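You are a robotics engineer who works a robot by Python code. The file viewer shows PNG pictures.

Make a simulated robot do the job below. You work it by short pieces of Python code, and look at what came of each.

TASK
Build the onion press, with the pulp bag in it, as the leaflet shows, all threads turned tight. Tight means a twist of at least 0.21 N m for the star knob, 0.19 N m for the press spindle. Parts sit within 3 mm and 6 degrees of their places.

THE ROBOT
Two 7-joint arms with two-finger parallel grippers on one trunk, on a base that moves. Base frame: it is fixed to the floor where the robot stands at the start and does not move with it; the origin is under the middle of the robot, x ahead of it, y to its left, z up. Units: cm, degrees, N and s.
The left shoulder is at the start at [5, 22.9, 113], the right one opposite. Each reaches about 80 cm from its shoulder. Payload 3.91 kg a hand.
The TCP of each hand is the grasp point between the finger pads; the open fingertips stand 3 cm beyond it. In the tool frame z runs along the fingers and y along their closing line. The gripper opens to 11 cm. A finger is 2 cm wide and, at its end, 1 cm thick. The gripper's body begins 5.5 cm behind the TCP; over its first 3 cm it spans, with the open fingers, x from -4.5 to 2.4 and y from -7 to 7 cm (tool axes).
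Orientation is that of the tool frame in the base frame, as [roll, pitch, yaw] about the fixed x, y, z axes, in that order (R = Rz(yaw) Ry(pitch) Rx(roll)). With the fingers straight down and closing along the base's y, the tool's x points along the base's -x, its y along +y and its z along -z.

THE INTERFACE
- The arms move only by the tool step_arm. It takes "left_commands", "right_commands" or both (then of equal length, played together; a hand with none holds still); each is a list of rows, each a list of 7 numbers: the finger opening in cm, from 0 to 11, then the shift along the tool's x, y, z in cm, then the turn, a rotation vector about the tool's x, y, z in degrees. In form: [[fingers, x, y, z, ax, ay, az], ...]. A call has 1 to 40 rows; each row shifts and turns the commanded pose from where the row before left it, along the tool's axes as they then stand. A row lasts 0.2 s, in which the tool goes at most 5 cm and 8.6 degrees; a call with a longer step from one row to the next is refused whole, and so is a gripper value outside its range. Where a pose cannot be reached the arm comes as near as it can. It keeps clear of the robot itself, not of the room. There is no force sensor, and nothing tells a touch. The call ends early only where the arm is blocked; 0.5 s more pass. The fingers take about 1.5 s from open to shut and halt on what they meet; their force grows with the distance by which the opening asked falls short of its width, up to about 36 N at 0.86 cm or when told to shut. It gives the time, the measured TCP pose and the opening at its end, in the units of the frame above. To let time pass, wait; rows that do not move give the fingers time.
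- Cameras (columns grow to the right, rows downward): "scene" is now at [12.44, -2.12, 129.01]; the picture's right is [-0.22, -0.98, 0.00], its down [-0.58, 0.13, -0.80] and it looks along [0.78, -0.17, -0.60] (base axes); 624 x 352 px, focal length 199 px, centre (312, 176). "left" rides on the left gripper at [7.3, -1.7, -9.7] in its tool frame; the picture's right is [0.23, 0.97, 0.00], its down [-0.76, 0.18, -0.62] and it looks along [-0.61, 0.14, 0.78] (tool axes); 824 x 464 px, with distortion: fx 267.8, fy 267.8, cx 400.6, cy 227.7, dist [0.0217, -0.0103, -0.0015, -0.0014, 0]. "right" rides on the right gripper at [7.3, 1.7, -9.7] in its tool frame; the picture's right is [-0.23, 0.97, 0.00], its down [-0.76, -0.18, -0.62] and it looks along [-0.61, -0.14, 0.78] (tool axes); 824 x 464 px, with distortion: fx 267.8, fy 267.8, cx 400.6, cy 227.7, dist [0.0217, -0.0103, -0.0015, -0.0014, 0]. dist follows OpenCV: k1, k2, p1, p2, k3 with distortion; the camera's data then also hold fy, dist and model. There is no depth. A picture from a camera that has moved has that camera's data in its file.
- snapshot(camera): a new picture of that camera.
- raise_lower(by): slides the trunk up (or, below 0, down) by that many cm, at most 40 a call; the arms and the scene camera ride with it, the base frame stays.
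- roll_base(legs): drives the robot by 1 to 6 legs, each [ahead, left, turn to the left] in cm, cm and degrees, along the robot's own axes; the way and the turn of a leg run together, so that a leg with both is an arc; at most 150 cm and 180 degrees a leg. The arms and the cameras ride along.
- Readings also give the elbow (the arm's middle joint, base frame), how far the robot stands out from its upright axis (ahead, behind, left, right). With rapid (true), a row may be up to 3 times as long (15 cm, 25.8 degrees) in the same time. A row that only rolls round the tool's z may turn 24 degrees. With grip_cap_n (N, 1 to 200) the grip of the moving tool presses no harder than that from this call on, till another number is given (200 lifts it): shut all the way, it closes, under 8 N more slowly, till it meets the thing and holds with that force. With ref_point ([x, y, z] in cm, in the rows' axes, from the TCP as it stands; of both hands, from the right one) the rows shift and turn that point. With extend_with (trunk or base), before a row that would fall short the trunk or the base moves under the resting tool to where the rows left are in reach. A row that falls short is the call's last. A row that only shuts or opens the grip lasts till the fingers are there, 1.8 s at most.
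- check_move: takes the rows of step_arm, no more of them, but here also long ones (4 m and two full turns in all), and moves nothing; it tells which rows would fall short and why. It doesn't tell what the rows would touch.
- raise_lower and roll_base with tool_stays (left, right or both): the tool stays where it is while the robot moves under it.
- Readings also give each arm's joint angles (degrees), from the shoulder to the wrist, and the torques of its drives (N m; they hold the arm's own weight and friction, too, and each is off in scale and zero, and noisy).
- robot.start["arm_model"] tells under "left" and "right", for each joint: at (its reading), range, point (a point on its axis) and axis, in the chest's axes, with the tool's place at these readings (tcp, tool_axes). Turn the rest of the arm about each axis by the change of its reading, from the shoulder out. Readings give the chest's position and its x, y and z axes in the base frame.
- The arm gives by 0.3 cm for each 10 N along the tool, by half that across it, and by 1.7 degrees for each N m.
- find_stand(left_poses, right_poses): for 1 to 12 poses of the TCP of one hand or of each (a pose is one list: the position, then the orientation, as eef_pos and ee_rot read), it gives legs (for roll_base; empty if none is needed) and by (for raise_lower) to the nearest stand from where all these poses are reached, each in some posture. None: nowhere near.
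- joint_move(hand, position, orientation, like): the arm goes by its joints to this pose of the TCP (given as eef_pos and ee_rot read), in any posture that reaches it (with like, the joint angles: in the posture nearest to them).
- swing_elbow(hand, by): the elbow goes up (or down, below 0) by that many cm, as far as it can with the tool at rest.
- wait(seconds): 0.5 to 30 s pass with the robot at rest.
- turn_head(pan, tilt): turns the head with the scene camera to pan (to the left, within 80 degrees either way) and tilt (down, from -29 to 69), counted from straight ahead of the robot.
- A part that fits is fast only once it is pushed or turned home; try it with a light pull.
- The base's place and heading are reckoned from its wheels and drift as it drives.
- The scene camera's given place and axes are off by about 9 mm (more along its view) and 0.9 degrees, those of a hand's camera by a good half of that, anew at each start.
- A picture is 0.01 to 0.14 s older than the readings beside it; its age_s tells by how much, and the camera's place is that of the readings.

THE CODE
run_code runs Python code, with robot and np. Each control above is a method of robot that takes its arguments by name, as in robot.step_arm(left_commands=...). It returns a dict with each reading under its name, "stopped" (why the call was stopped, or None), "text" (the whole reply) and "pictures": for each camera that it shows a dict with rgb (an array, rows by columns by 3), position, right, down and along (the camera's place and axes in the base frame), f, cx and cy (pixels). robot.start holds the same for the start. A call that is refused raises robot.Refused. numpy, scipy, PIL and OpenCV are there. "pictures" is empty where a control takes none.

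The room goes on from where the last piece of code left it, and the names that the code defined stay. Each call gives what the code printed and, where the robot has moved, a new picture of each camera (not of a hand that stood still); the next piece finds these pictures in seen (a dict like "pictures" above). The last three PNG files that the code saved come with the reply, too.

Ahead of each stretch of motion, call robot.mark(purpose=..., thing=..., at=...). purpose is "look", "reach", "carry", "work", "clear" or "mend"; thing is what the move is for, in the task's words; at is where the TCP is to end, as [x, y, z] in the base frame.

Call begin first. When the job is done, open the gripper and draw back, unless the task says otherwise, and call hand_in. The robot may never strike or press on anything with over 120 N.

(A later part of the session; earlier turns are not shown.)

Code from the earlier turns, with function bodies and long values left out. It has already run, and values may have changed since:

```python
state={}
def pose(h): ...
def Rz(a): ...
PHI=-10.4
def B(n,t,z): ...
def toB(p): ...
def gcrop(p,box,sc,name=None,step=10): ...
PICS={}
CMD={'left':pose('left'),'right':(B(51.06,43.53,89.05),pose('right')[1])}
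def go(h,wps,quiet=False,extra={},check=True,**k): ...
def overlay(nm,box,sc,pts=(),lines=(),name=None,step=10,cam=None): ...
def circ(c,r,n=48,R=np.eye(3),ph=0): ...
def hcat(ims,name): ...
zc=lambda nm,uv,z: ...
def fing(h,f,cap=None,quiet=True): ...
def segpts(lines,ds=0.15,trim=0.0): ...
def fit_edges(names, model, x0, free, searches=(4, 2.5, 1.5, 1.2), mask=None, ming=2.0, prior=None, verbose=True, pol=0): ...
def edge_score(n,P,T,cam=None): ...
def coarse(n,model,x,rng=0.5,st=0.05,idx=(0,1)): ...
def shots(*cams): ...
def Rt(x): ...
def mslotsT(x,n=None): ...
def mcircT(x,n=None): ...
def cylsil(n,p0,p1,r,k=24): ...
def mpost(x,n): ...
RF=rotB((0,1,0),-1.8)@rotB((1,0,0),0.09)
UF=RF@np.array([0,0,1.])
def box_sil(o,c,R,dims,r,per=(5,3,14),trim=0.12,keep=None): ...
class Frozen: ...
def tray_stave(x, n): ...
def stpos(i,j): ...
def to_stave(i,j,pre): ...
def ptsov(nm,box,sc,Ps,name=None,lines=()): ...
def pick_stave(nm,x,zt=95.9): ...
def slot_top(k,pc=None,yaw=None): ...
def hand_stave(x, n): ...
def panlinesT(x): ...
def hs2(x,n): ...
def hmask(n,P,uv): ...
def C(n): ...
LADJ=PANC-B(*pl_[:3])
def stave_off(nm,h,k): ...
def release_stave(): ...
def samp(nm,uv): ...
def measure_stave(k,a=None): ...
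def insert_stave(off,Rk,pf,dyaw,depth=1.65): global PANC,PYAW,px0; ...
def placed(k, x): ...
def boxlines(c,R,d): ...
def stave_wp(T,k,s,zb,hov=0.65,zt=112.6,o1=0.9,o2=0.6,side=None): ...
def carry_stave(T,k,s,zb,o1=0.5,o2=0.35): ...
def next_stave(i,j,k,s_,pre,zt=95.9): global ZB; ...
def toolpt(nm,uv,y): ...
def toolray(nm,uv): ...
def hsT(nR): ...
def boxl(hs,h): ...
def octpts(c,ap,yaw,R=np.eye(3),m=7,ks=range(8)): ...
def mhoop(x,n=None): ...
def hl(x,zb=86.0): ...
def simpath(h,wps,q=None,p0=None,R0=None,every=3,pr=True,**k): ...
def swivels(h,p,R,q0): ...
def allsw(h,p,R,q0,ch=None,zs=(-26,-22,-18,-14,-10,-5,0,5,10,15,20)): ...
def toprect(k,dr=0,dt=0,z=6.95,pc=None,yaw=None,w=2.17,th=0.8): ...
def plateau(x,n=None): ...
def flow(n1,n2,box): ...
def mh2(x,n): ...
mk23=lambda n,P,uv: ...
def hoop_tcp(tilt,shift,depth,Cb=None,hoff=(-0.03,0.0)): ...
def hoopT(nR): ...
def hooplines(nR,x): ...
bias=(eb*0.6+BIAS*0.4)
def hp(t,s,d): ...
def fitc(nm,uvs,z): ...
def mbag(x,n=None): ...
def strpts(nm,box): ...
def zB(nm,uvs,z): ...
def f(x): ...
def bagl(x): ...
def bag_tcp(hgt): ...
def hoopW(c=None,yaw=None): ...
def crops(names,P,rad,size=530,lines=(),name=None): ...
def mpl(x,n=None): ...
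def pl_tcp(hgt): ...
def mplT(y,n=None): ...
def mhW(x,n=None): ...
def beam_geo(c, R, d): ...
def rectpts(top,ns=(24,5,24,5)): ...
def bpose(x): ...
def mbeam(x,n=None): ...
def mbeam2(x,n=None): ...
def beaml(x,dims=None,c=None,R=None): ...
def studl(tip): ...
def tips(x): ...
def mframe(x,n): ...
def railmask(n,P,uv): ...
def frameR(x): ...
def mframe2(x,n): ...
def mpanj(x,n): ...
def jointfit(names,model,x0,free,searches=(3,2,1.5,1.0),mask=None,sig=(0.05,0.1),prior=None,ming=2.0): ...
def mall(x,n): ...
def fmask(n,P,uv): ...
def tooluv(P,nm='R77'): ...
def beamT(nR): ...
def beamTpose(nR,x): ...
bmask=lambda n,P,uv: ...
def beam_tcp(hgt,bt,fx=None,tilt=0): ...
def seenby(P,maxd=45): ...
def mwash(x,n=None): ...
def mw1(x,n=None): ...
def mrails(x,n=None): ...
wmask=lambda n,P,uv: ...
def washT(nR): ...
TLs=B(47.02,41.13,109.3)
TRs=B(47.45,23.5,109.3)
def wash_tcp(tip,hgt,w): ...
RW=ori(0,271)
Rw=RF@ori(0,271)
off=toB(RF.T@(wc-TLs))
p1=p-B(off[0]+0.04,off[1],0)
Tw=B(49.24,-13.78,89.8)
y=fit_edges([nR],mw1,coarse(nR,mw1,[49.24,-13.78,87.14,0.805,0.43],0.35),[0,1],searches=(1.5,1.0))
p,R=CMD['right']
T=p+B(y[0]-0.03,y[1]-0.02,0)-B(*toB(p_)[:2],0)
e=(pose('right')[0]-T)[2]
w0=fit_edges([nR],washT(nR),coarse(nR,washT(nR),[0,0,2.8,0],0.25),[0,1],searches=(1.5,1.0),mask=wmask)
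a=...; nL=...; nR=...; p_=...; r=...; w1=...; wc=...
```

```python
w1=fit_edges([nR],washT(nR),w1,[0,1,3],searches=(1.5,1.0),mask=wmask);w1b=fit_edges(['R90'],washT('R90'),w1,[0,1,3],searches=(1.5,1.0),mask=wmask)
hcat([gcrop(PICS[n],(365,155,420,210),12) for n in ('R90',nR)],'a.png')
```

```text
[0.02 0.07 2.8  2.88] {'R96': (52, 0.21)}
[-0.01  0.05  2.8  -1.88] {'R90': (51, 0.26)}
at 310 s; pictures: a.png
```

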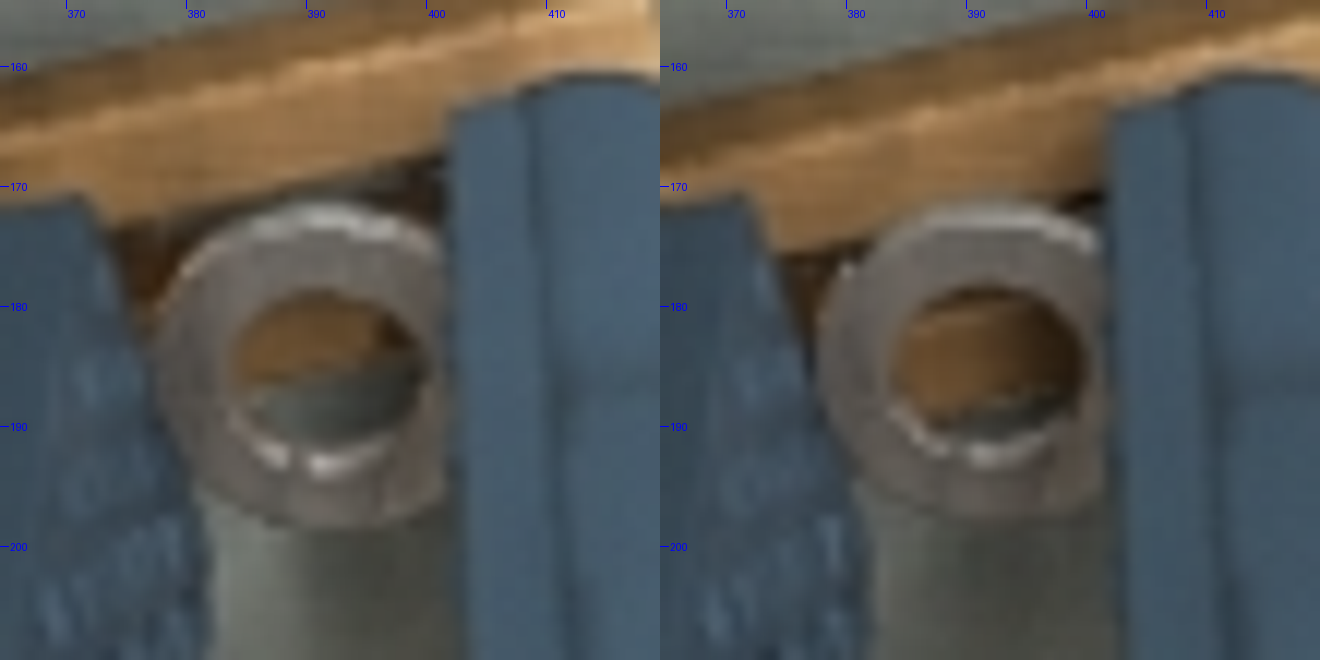

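```python
w1[3]=0;pb=wash_tcp(TRs,1.3,w1)
go('right',[(T+B(0,0.5,6),RW,0),(B(48.5,8,112),RW,0),(pb+UF*2.3+B(0,-3,0),Rw,0),(pb+UF*1.2,Rw,0),(pb,Rw,0)],blend=1)
a=shots('right','left','scene');nR,nL,nS=a;PICS[nL]['adj']=LADJ
w2=fit_edges([nR],washT(nR),w1,[0,1],searches=(2,1.5,1.0),mask=wmask);p_,R_=PICS[nR]['tcp'];wc=p_+R_@w2[:3]
overlay(nR,(345,130,445,230),10,lines=[circ(wc,0.805,40,R_),circ(wc,0.43,40,R_)]+studl(TRs)[:2]+[circ(TRs-UF*1.63,0.47,24,RF)],name='a.png')
gcrop(PICS[nR],(370,145,415,205),16,'c.png');print(toB(RF.T@(wc-TRs)),state['right_finger_gap'])
```

```text
t 313.4 stopped None
right pos [50.57, 14.65, 113.64] B [ 47.09  23.54 113.64] rot [178.5, -0.1, 80.4] gap 1.42 q [121.6, 15.8, -95.6, 101.4, -61.0, 87.4, -6.7] tau [10.32, 2.2, 4.58, -2.13, -0.13, -0.11, -0.05] elbowB [ 41.71  -6.13 132.73]
  err B [-0.01  0.08  0.06] [0.3  0.04 0.2 ]
shots ['R97', 'L97', 'S97']
[0.01 0.08 2.8  0.  ] {'R97': (50, 0.23)}
[-0.07 -0.02  1.53] 1.42
at 313 s; pictures: scene, right, a.png, c.png
```

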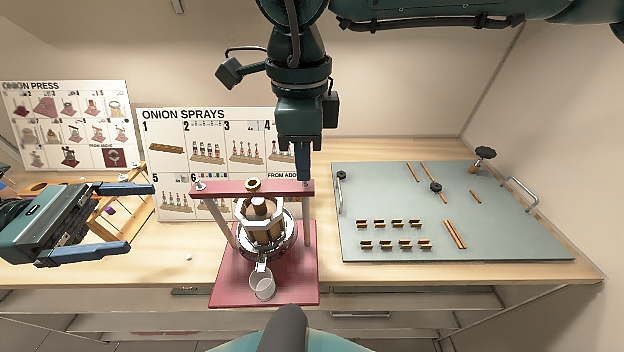

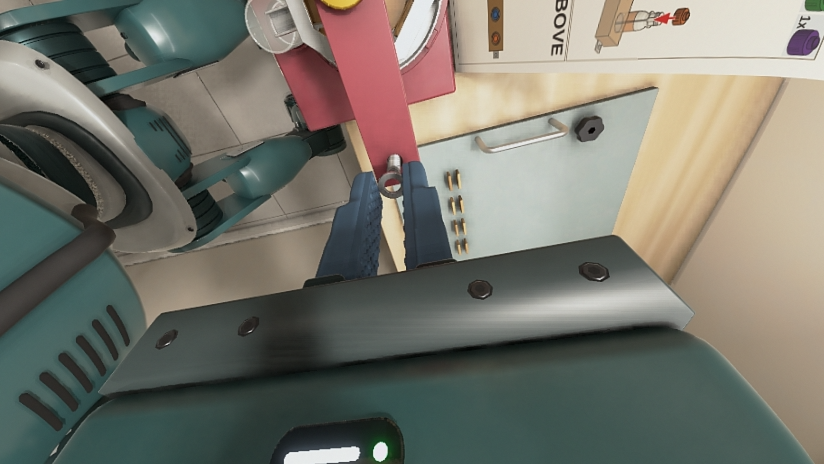

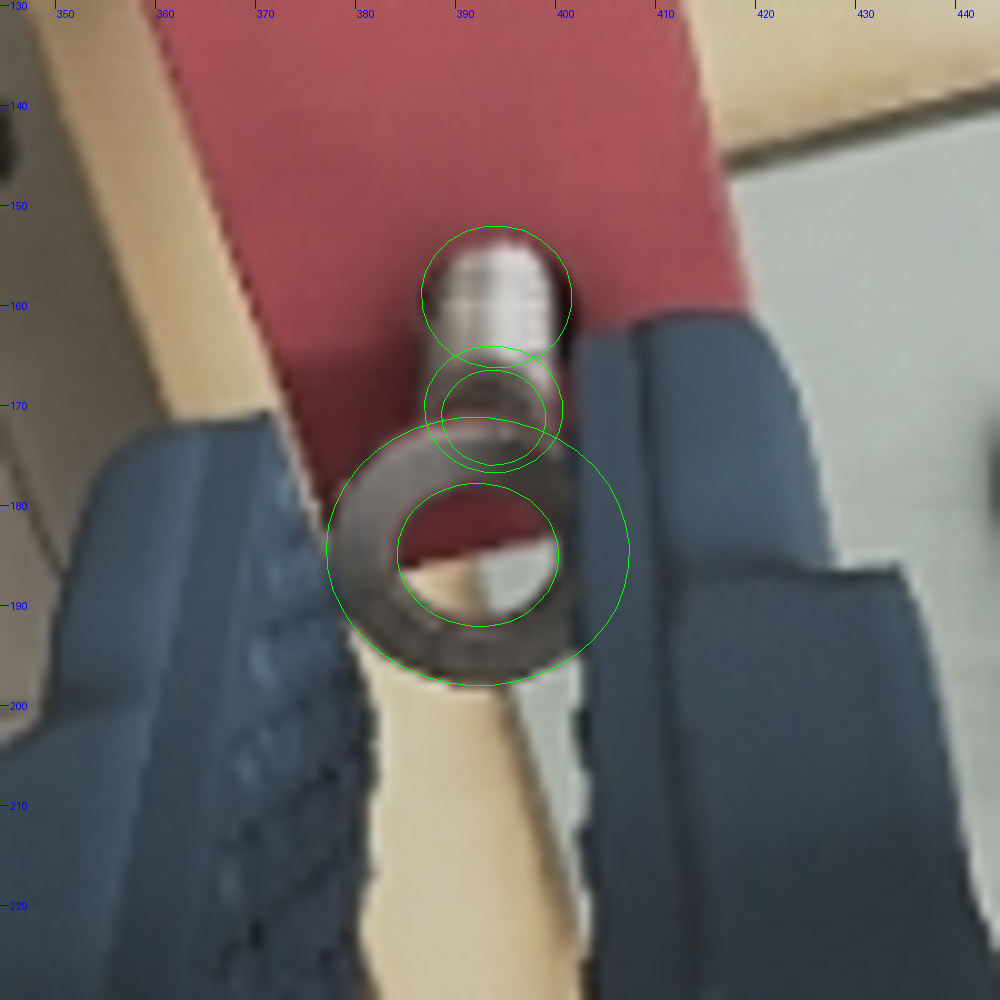

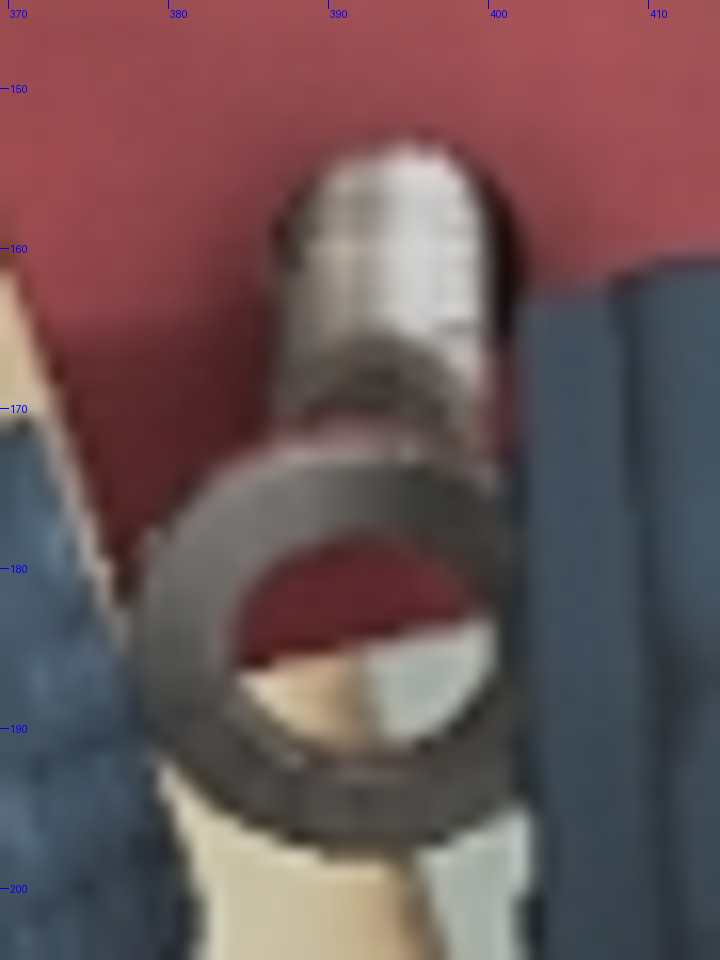

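```python
p,R=CMD['right'];p1=p+B(0.02,-0.01,0)
go('right',[(p1-UF*0.9,R,0),(p1-UF*1.85,R,0)],v=0.3)
a=shots('right','left');nR,nL=a
w3=fit_edges([nR],washT(nR),w2,[0,1,3],searches=(2,1.5,1.0),mask=wmask)
gcrop(PICS[nR],(370,145,415,205),14,'a.png');gcrop(PICS[nL],(410,0,480,50),12,'c.png')
```

```text
t 315.3 stopped None
right pos [50.75, 14.62, 112.12] B [ 47.28  23.54 112.12] rot [178.3, -0.3, 80.4] gap 1.44 q [121.2, 15.8, -97.6, 102.7, -62.0, 84.8, -6.5] tau [7.92, 0.66, 2.62, -1.04, -0.08, -0.24, -0.04] elbowB [ 42.13  -6.21 132.57]
  err B [0.1  0.09 0.39] [0.1  0.24 0.21]
shots ['R98', 'L98']
[0.04 0.04 2.8  6.08] {'R98': (40, 0.34)}
at 315 s; pictures: scene, right, a.png, c.png
```

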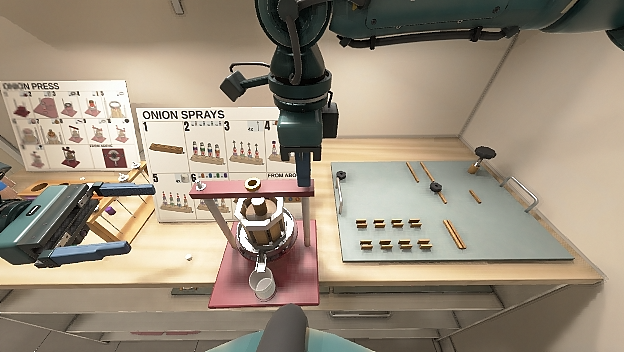

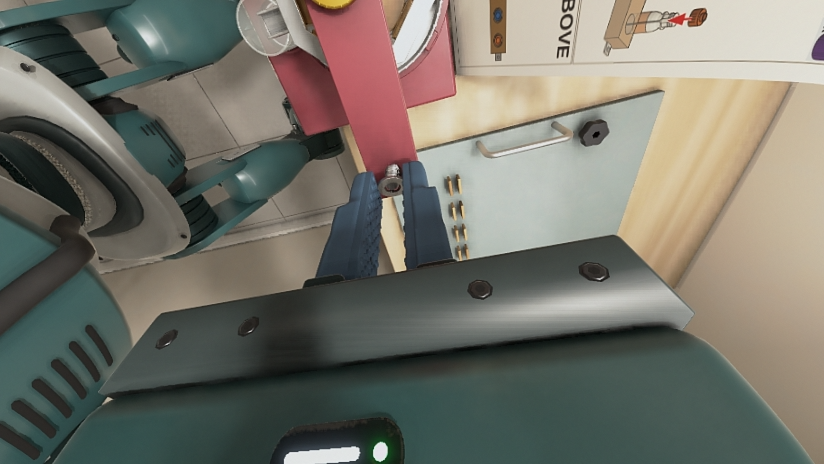

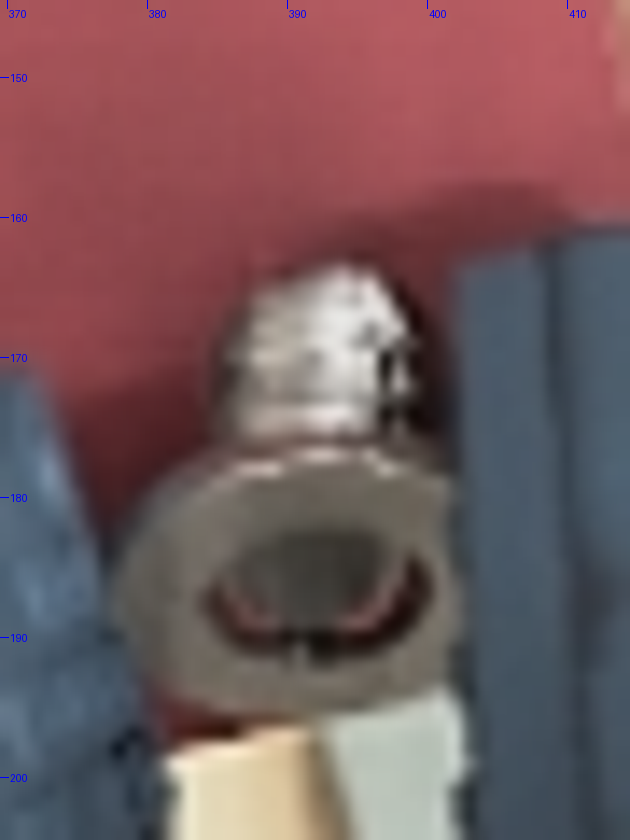

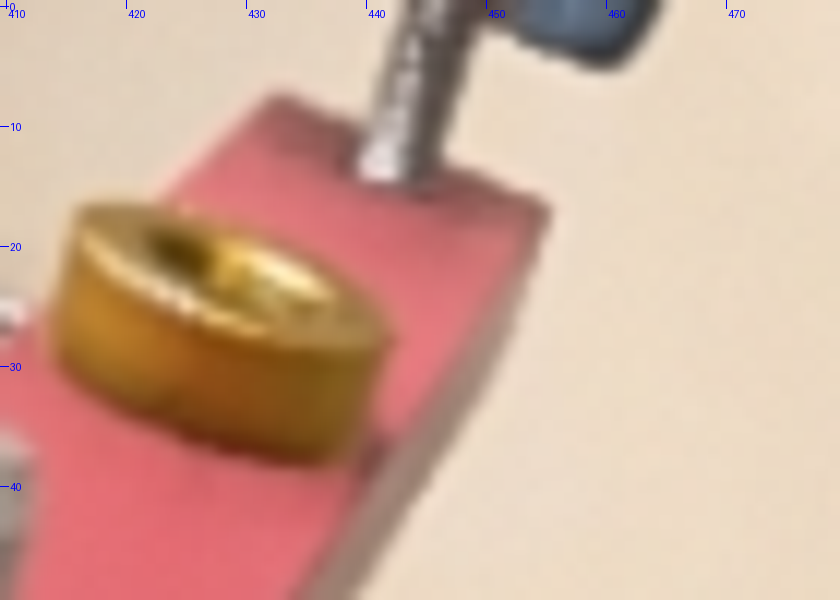

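```python
p,R=CMD['right'];robot.mark(purpose="mend",thing="washer",at=list(p+UF*1.0))
go('right',[(p+UF*1.0,R,0)],v=0.35)
a=shots('right','left');nR,nL=a
best=max(((edge_score(nR,*washT(nR)([x_,0.06,2.8,t_]),C(nR)),x_,t_) for x_ in np.arange(-0.2,0.2,0.04) for t_ in range(-40,41,4)));print(best)
w3=fit_edges([nR],washT(nR),[best[1],0.06,2.8,best[2]],[0,1,3],searches=(1.5,1.0),mask=wmask)
gcrop(PICS[nR],(370,145,415,205),14,'a.png')
```

```text
t 316.6 stopped None
right pos [50.82, 14.55, 112.91] B [ 47.36  23.48 112.91] rot [178.5, -0.1, 80.6] gap 1.43 q [121.7, 15.9, -97.0, 102.0, -61.3, 85.8, -6.9] tau [10.81, 1.05, 4.61, -2.52, 0.0, 0.0, -0.09] elbowB [ 41.93  -6.3  132.64]
  err B [0.21 0.04 0.18] [0.3  0.04 0.  ]
shots ['R99', 'L99']
(np.float32(5.6274), np.float64(-0.12), 24)
[-0.11  0.05  2.8  25.79] {'R99': (50, 0.16)}
at 317 s; pictures: scene, right, a.png
```

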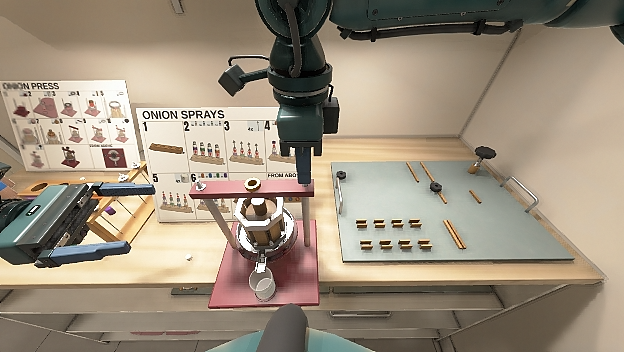

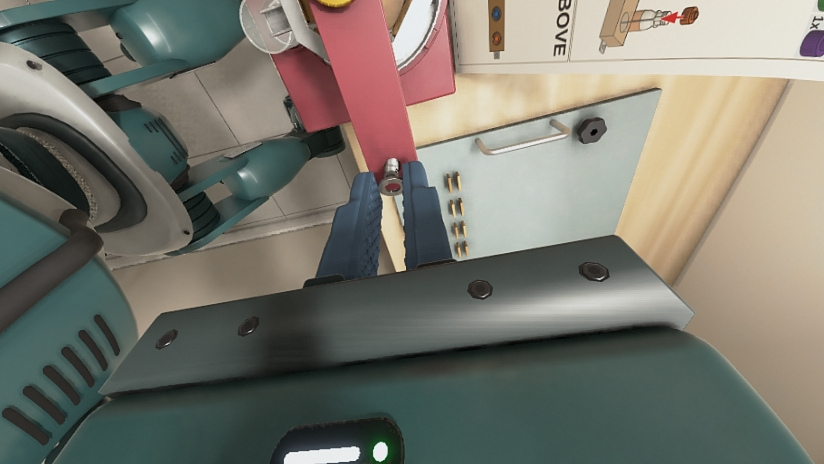

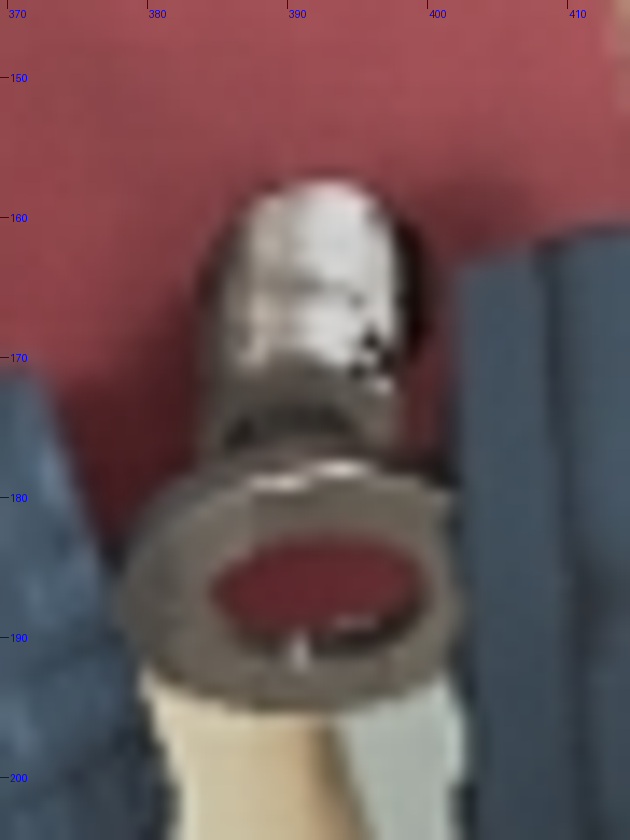

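```python
p,R=CMD['right']
pl_=TRs+RF@B(-0.05,2.3,0)+UF*(-1.63+3.0-0.15)-bias;print(toB(p),toB(pl_))
go('right',[(p+B(0,1.6,0),R,0),(pl_+UF*1.2,R,0),(pl_+UF*0.5,R,0)],v=0.8,quiet=True)
go('right',[(pl_,R,0)],v=0.25)
a=shots('right');nR=a[0]
w3=fit_edges([nR],washT(nR),coarse(nR,washT(nR),[0,0.06,2.8,0],0.25),[0,1,3],searches=(1.5,1.0),mask=wmask)
gcrop(PICS[nR],(370,145,415,205),12,'b.png')
if abs(w3[3])<8:
    w3[3]=0;pb=wash_tcp(TRs,0.55,w3)
    go('right',[(pl_+UF*2.0,R,0),(pb+UF*0.4+B(0,0.8,0),R,0),(pb+UF*0.3,R,0),(pb,R,0)],v=0.7)
    a=shots('right');nR=a[0]
    w2=fit_edges([nR],washT(nR),w3,[0,1,3],searches=(2,1.5,1.0),mask=wmask);p_,R_=PICS[nR]['tcp'];wc=p_+R_@w2[:3]
    overlay(nR,(370,145,415,205),16,lines=[circ(wc,0.805,40,R_),circ(wc,0.43,40,R_)]+[circ(TRs-UF*1.63,0.38,24,RF)],name='a.png');print(toB(RF.T@(wc-TRs)),state['right_finger_gap'])
```

```text
[ 47.15  23.45 112.73] [ 47.22  25.79 110.52]
t 319.0 stopped None
right pos [51.29, 16.79, 110.86] B [ 47.42  25.77 110.86] rot [178.2, -0.2, 80.5] gap 1.44 q [119.7, 11.5, -97.9, 100.1, -63.3, 83.5, -5.1] tau [8.71, 1.07, 3.15, -1.38, 0.01, 0.05, -0.02] elbowB [ 42.63  -3.85 132.08]
  err B [ 0.2  -0.01  0.34] [0.   0.14 0.11]
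shots ['R100']
[-0.17  0.03  2.8   9.51] {'R100': (40, 0.2)}
at 319 s; pictures: scene, right, b.png
```

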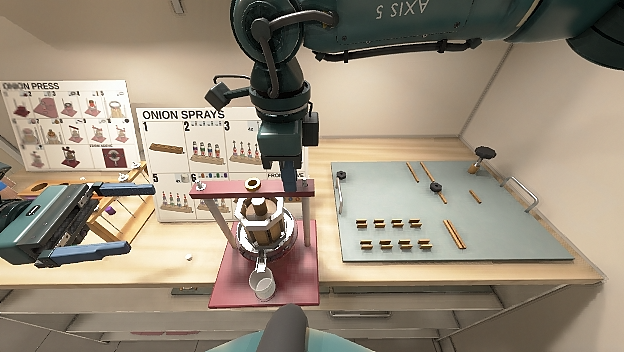

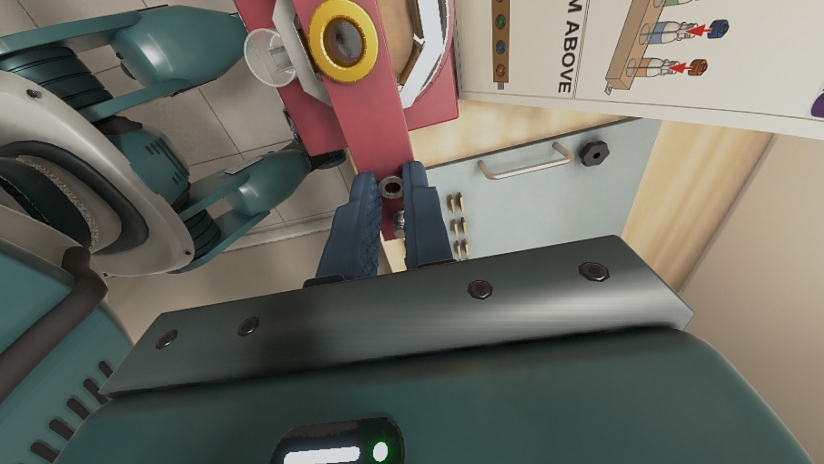

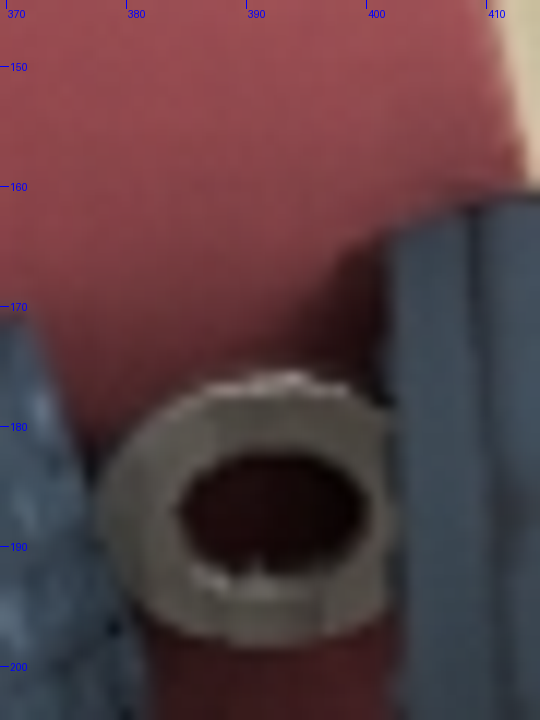

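```python
fing('right',2.1)
a=shots('right');nR=a[0];print(toB(pose('right')[0]-CMD['right'][0]))
w3=fit_edges([nR],washT(nR),coarse(nR,washT(nR),[0,0.06,2.8,0],0.25),[0,1,3],searches=(1.5,1.0),mask=wmask)
gcrop(PICS[nR],(360,145,425,205),12,'b.png')
```

```text
gap 2.11 t 319.6 None
shots ['R101']
[0.17 0.07 0.34]
[0.02 0.02 2.8  1.53] {'R101': (53, 0.14)}
at 320 s; pictures: scene, right, b.png
```

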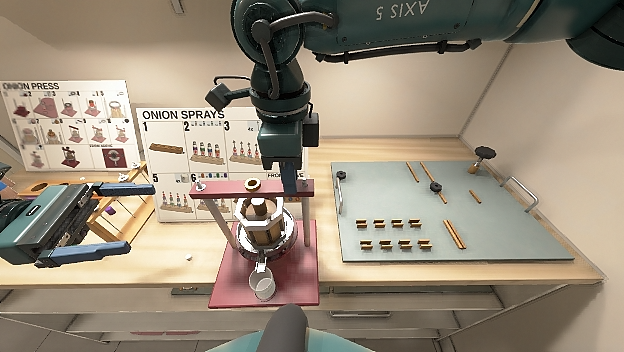

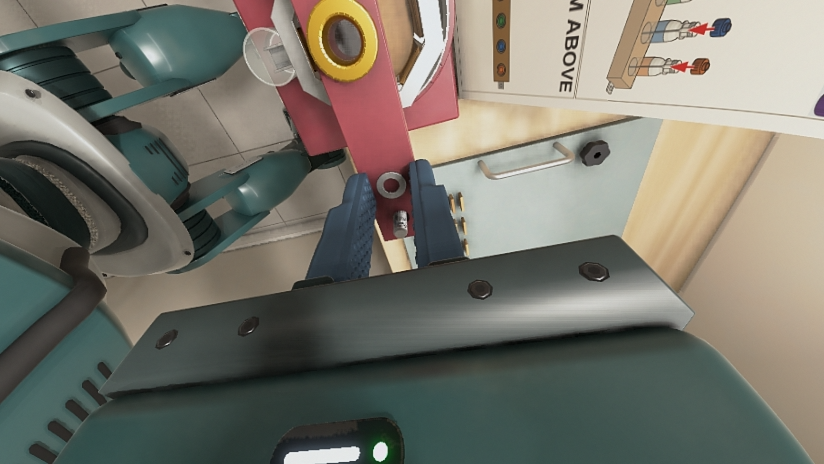

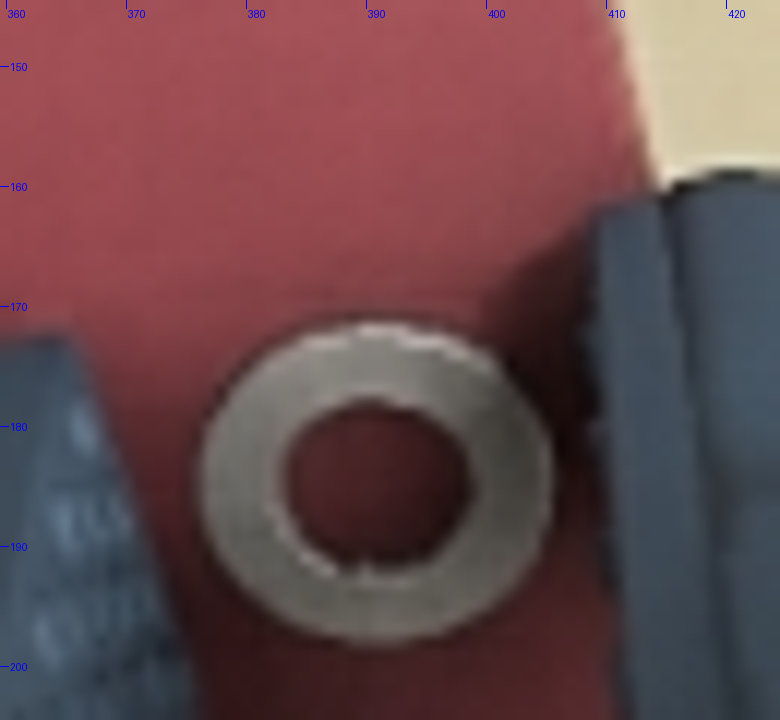

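```python
np.set_printoptions(precision=3,suppress=True)
def mbeamW(x,n):
    # x: centre top (B), yaw, W, nut h, stud dn, dt, stud h, side(+1 left,-1 right)
    c=B(*x[:3]);R=RF@Rz(PHI+90+x[3]);W=x[4]
    L=[[c+R@np.array([-10.2,s*W/2,0]),c+R@np.array([-1.6,s*W/2,0])] for s in(-1,1)]+[[c+R@np.array([10.2,s*W/2,0]),c+R@np.array([1.6,s*W/2,0])] for s in(-1,1)]
    P1,T1=segpts(L,30);P2,T2=segpts([[c+R@np.array([s*10.4,-1.2,0]),c+R@np.array([s*10.4,1.2,0])] for s in(-1,1)],8)
    P3,T3=segpts([circ(c+R[:,2]*x[5],1.3,40,R),circ(c+R[:,2]*x[5],0.8,24,R)])
    return np.vstack([P1,P2,P3]),np.vstack([T1,T2,T3])
def fm(n,P,uv):
    g=PICS[n]['gap'];return railmask(n,P,uv)&((uv[:,1]<156)|((uv[:,1]>203)&(uv[:,0]>384)&(uv[:,0]<400)))
xb0=[47.3,32.3,107.8,1.4,2.95,0.77]
xb=fit_edges(['R101'],mbeamW,coarse('R101',mbeamW,xb0,0.3),[0,1,2,3],searches=(2,1.5,1.0),mask=fm)
p_,R_=PICS['R101']['tcp'];print('tip plane',toB(p_+R_[:,2]*3))
for n_ in ['R100','R97','R98','R99']:
    x_=fit_edges([n_],mbeamW,coarse(n_,mbeamW,xb,0.3),[0,1,2,3],searches=(2,1.5,1.0),mask=fm)
ptsov('R101',(290,0,450,260),4,mbeamW(xb,'R101')[0],'a.png');gcrop(PICS['R101'],(380,195,420,250),16,'b.png')
```

```text
[ 47.359  32.35  107.774   1.885   2.95    0.77 ] {'R101': (70, 0.26)}
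tip plane [ 47.566  25.814 107.816]
[ 47.374  32.305 107.719   2.355   2.95    0.77 ] {'R100': (75, 0.32)}
[ 47.318  32.259 108.043   1.462   2.95    0.77 ] {'R97': (55, 0.24)}
[ 47.345  32.347 107.945   1.332   2.95    0.77 ] {'R98': (47, 0.21)}
[ 47.403  32.078 108.02    1.435   2.95    0.77 ] {'R99': (47, 0.25)}
at 320 s; pictures: a.png, b.png
```

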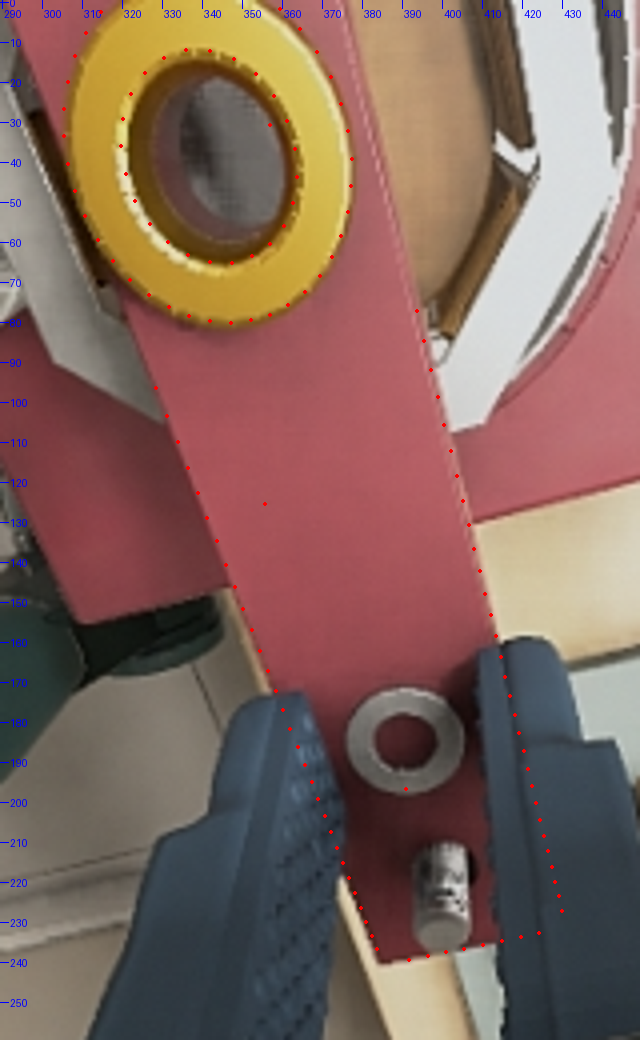

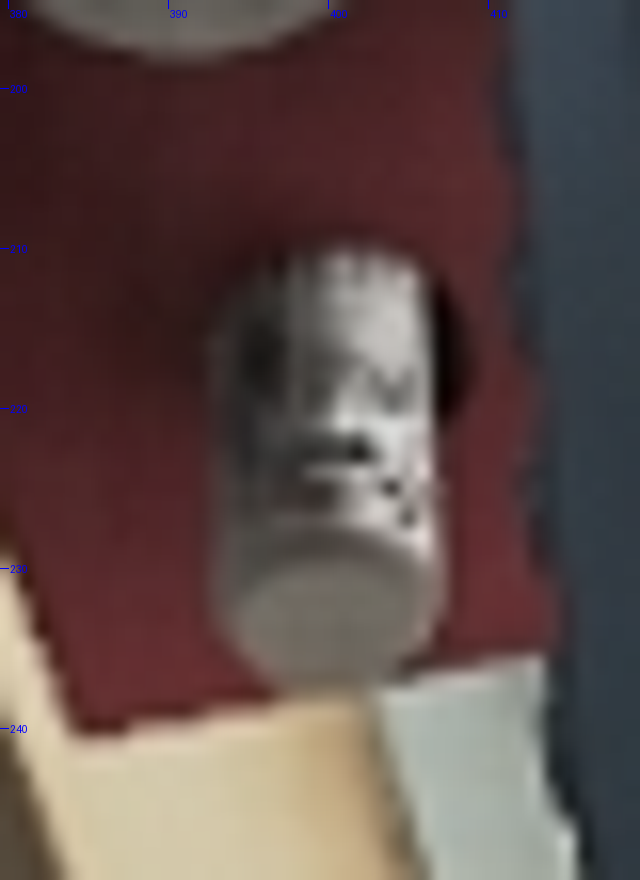

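```python
zb=107.8
bs=zc('R101',(400.6,209.9),zb);print('base near edge',bs)
for z in (109.3,109.4,109.5):
    tp=zc('R101',(400.1,233.4),z);print(z,tp,'base centre',toB(B(*tp)-UF*(z-zb)))
r=fing('right',0,cap=14)
a=shots('right');nR=a[0]
w3=fit_edges([nR],washT(nR),coarse(nR,washT(nR),[0,0.06,2.82,0],0.25),[0,1,3],searches=(1.5,1.0),mask=wmask)
p_,R_=PICS[nR]['tcp'];print('stud tip in tool',R_.T@(B(*zc(nR,(400.1,233.4),109.4))-p_))
hcat([gcrop(PICS[n_],(365,160,420,245),10) for n_ in ('R101',nR)],'b.png')
```

```text
base near edge [ 47.693  24.026 107.8  ]
109.3 [ 47.485  23.526 109.3  ] base centre [ 47.532  23.528 107.801]
109.4 [ 47.499  23.606 109.4  ] base centre [ 47.549  23.608 107.801]
109.5 [ 47.513  23.686 109.5  ] base centre [ 47.566  23.688 107.801]
gap 1.43 t 320.4 None
shots ['R102']
[0.004 0.059 2.82  1.921] {'R102': (53, 0.14)}
stud tip in tool [-2.177 -0.04   1.376]
at 320 s; pictures: scene, right, b.png
```

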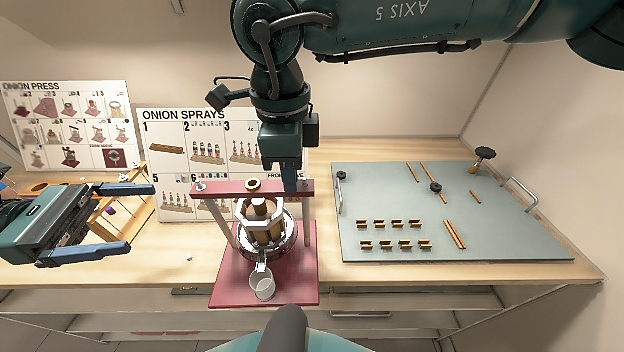

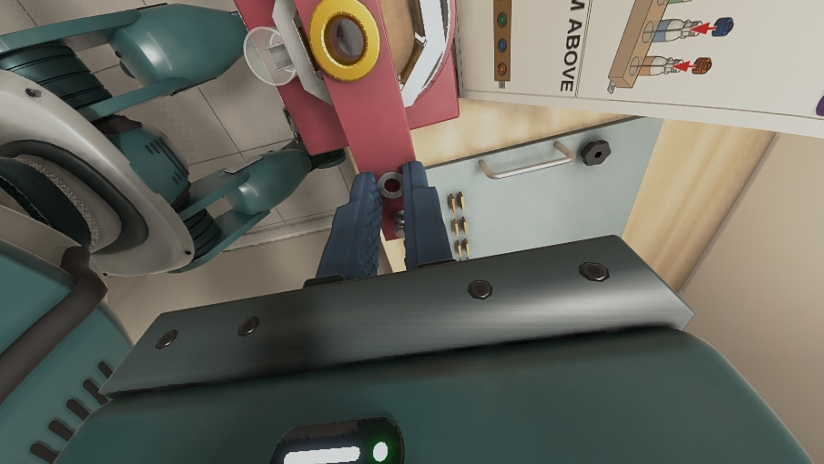

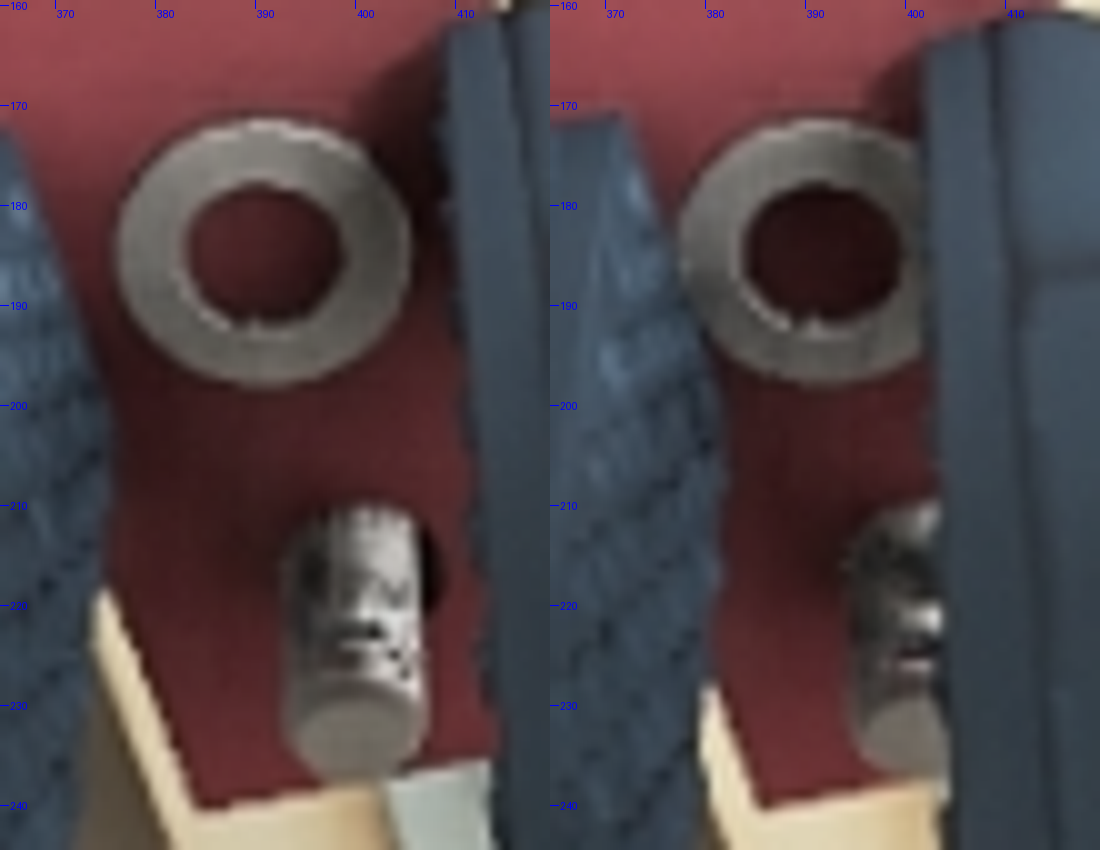

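```python
p,R=CMD['right'];TR2=B(47.5,23.65,109.45)
p_,R_=PICS[nR]['tcp'];eb=p_-p;eb[2]=0.1;print(toB(eb))
pb=TR2+UF*(0.35+0.18)-R@np.array([0.0,0.06,2.82])-B(0.16,0.03,0.1);print(toB(pb))
robot.mark(purpose="carry",thing="washer",at=list(pb-UF*1.8))
go('right',[(p+UF*2.2,R,0),(pb+UF*0.5+B(0,0.9,0),R,0),(pb+UF*0.4,R,0),(pb,R,0)],v=0.7)
def wash_check(tip,hb=1.65):
    a=shots('right');nR=a[0]
    w2=fit_edges([nR],washT(nR),w3,[0,1,3],searches=(2,1.5,1.0),mask=wmask);p_,R_=PICS[nR]['tcp'];wc=p_+R_@w2[:3]
    hcat([overlay(nR,(370,150,415,205),16,lines=[circ(wc,0.43,40,R_),circ(tip-UF*hb,0.37,24,RF),circ(tip,0.305,24,RF)]),gcrop(PICS[nR],(370,150,415,205),16)],'a.png');print('off',toB(RF.T@(wc-tip)),state['right_finger_gap'],toB(p_))
    return nR,wc
nR,wc=wash_check(TR2)
```

```text
[ 0.19 -0.02  0.1 ]
[ 47.175  23.614 112.696]
t 322.5 stopped None
right pos [50.72, 14.69, 112.82] B [ 47.235  23.605 112.82 ] rot [178.2, 0.0, 80.5] gap 1.43 q [121.2, 15.5, -96.4, 102.0, -61.9, 86.2, -6.3] tau [9.97, 1.96, 4.34, -2.38, -0.19, -0.16, -0.03] elbowB [ 42.242  -5.973 132.52 ]
  err B [ 0.06  -0.009  0.124] [ 0.001 -0.062  0.1  ]
shots ['R103']
[ 0.017  0.053  2.82  -0.023] {'R103': (52, 0.23)}
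off [-0.022 -0.002  0.568] 1.43 [ 47.32   23.627 112.834]
at 323 s; pictures: scene, right, a.png
```

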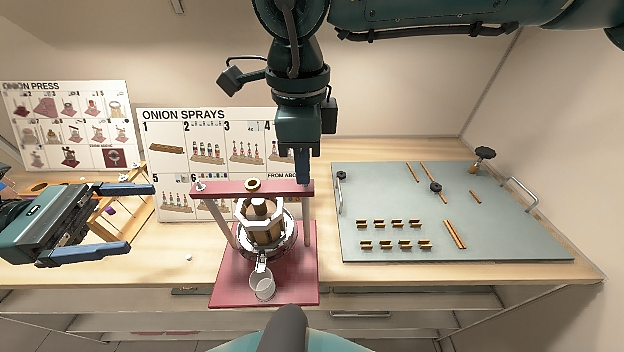

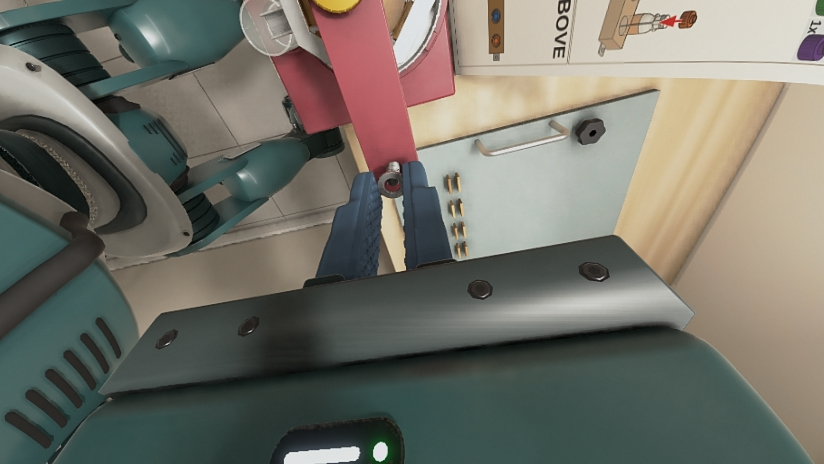

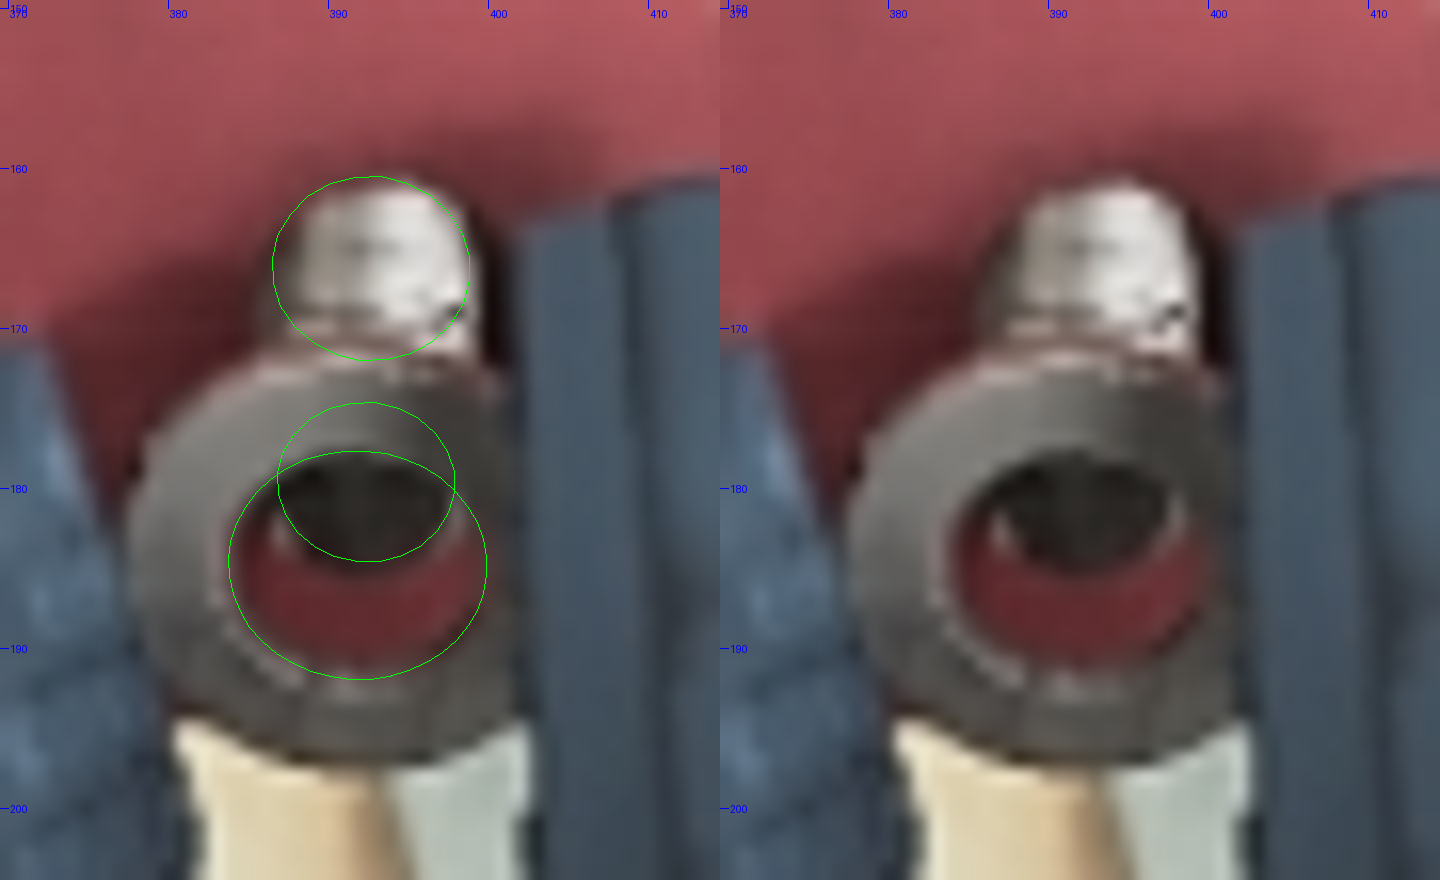

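```python
p,R=CMD['right'];p1=p+B(0.01,-0.015,0)
go('right',[(p1-UF*0.75,R,0)],v=0.25)
e=(pose('right')[0]-CMD['right'][0])[2]
nR,wc=wash_check(TR2)
```

```text
t 323.9 stopped None
right pos [50.83, 14.54, 111.96] B [ 47.37   23.477 111.96 ] rot [178.2, 0.0, 80.4] gap 1.43 q [120.5, 15.5, -96.9, 102.6, -62.8, 85.4, -6.0] tau [10.03, 1.8, 4.62, -2.52, -0.09, -0.11, -0.1] elbowB [ 42.498  -6.312 132.31 ]
  err B [ 0.162 -0.123  0.013] [ 0.001 -0.065  0.2  ]
shots ['R104']
[ 0.004  0.069  2.82  -5.405] {'R104': (45, 0.31)}
off [ 0.084 -0.085 -0.357] 1.43 [ 47.436  23.558 111.912]
at 324 s; pictures: scene, right, a.png
```

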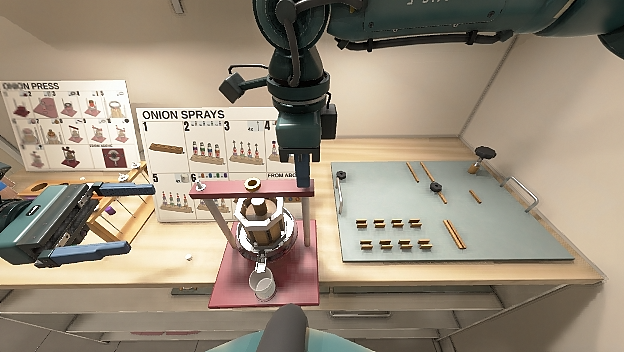

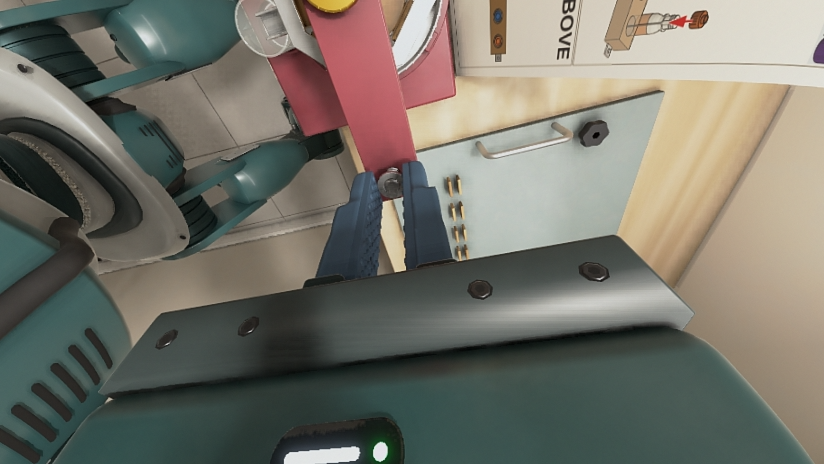

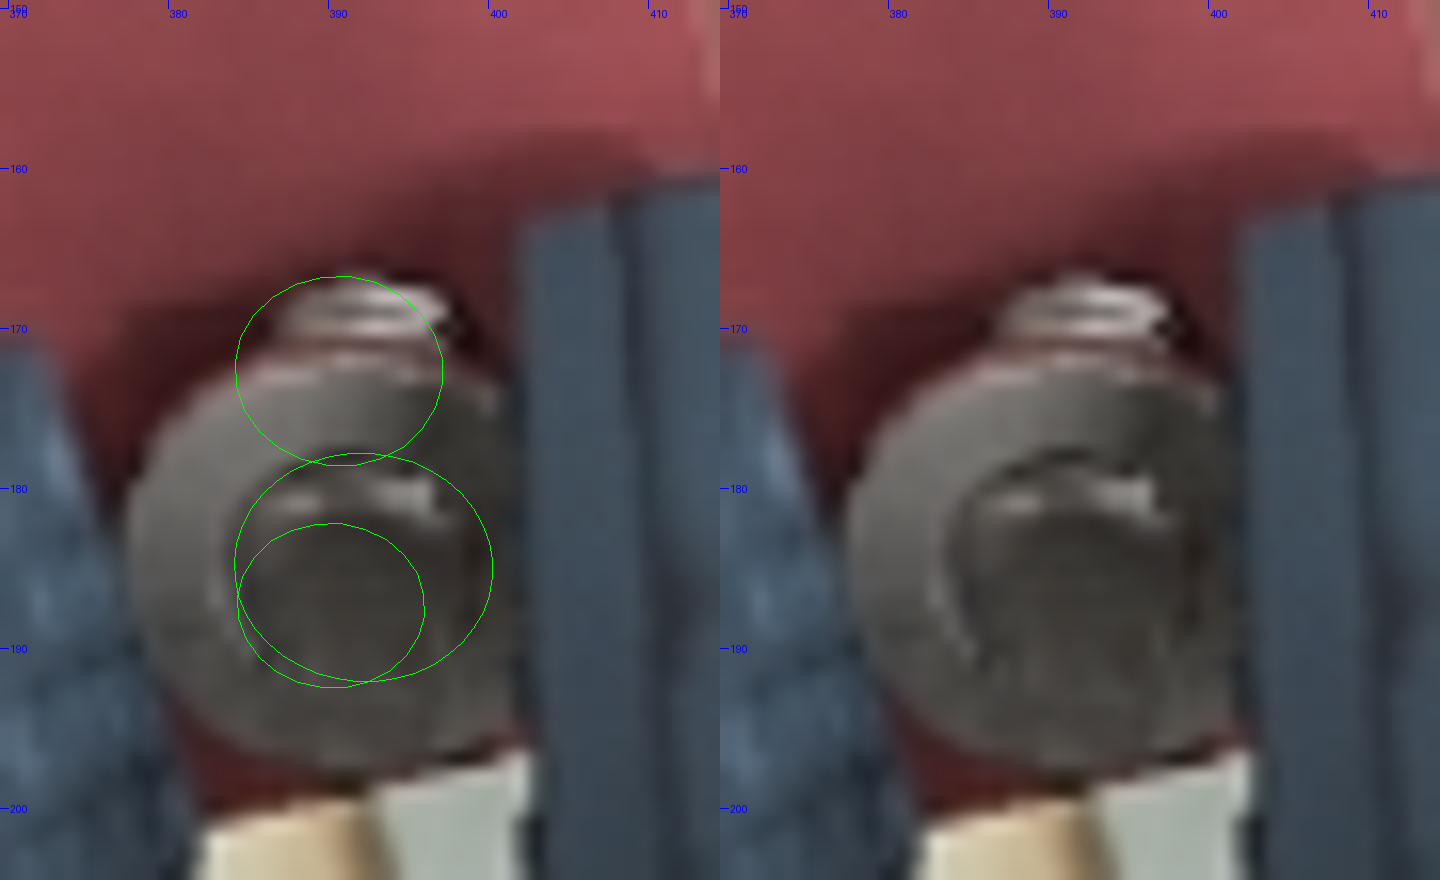

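```python
go('right',[(p1-UF*1.7,R,0)],v=0.4,quiet=True)
robot.mark(purpose="clear",thing="washer",at=list(p1+UF*2))
fing('right',2.4)
a=shots('right','left');nR,nL=a
hcat([gcrop(PICS[nR],(360,150,425,210),10),gcrop(PICS[nL],(410,0,480,50),10)],'c.png')
K1=B(73.2,12.4,87.5);K2=B(66.8,-15.9,87.5)
n1=seenby(K1,40);print();n2=seenby(K2,30)
crops(['R89','R95','R64' if 'R64' in n2 else n2[2]],K2,3.2,size=560,name='a.png');_=crops(['R73','R74' if 'R74' in n1 else 'R75','R101'],K1,3.2,size=560,name='b.png')
```

```text
gap 2.43 t 325.6 None
shots ['R105', 'L105']
(np.float64(25.7), 'R48', array([714.,  13.]), array([ 56. ,  16.3, 106.3]))
(np.float64(28.8), 'R29', array([205., 290.]), array([ 69.2, -12. , 102.3]))

(np.float64(18.6), 'R25', array([294., 227.]), array([ 75.7, -24.9, 101.1]))
(np.float64(19.0), 'R88', array([657., 172.]), array([55.4, -6.9, 99.8]))
(np.float64(19.0), 'R89', array([657., 173.]), array([55.4, -6.9, 99.8]))
(np.float64(19.8), 'R90', array([640., 162.]), array([ 55.3,  -6.9, 101. ]))
(np.float64(19.9), 'R87', array([642., 165.]), array([ 55.3,  -6.8, 100.9]))
(np.float64(21.9), 'R95', array([746., 157.]), array([51.2, -6.8, 99.8]))
(np.float64(22.5), 'R94', array([727., 142.]), array([ 51.2,  -7.1, 101.1]))
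(np.float64(22.5), 'R96', array([724., 148.]), array([ 51.2,  -6.8, 101. ]))
(np.float64(23.0), 'R24', array([314., 189.]), array([ 76. , -25.1, 106.4]))
(np.float64(27.6), 'R57', array([562., 231.]), array([ 56.2,   2. , 105.6]))
at 326 s; pictures: scene, right, c.png, a.png, b.png
```

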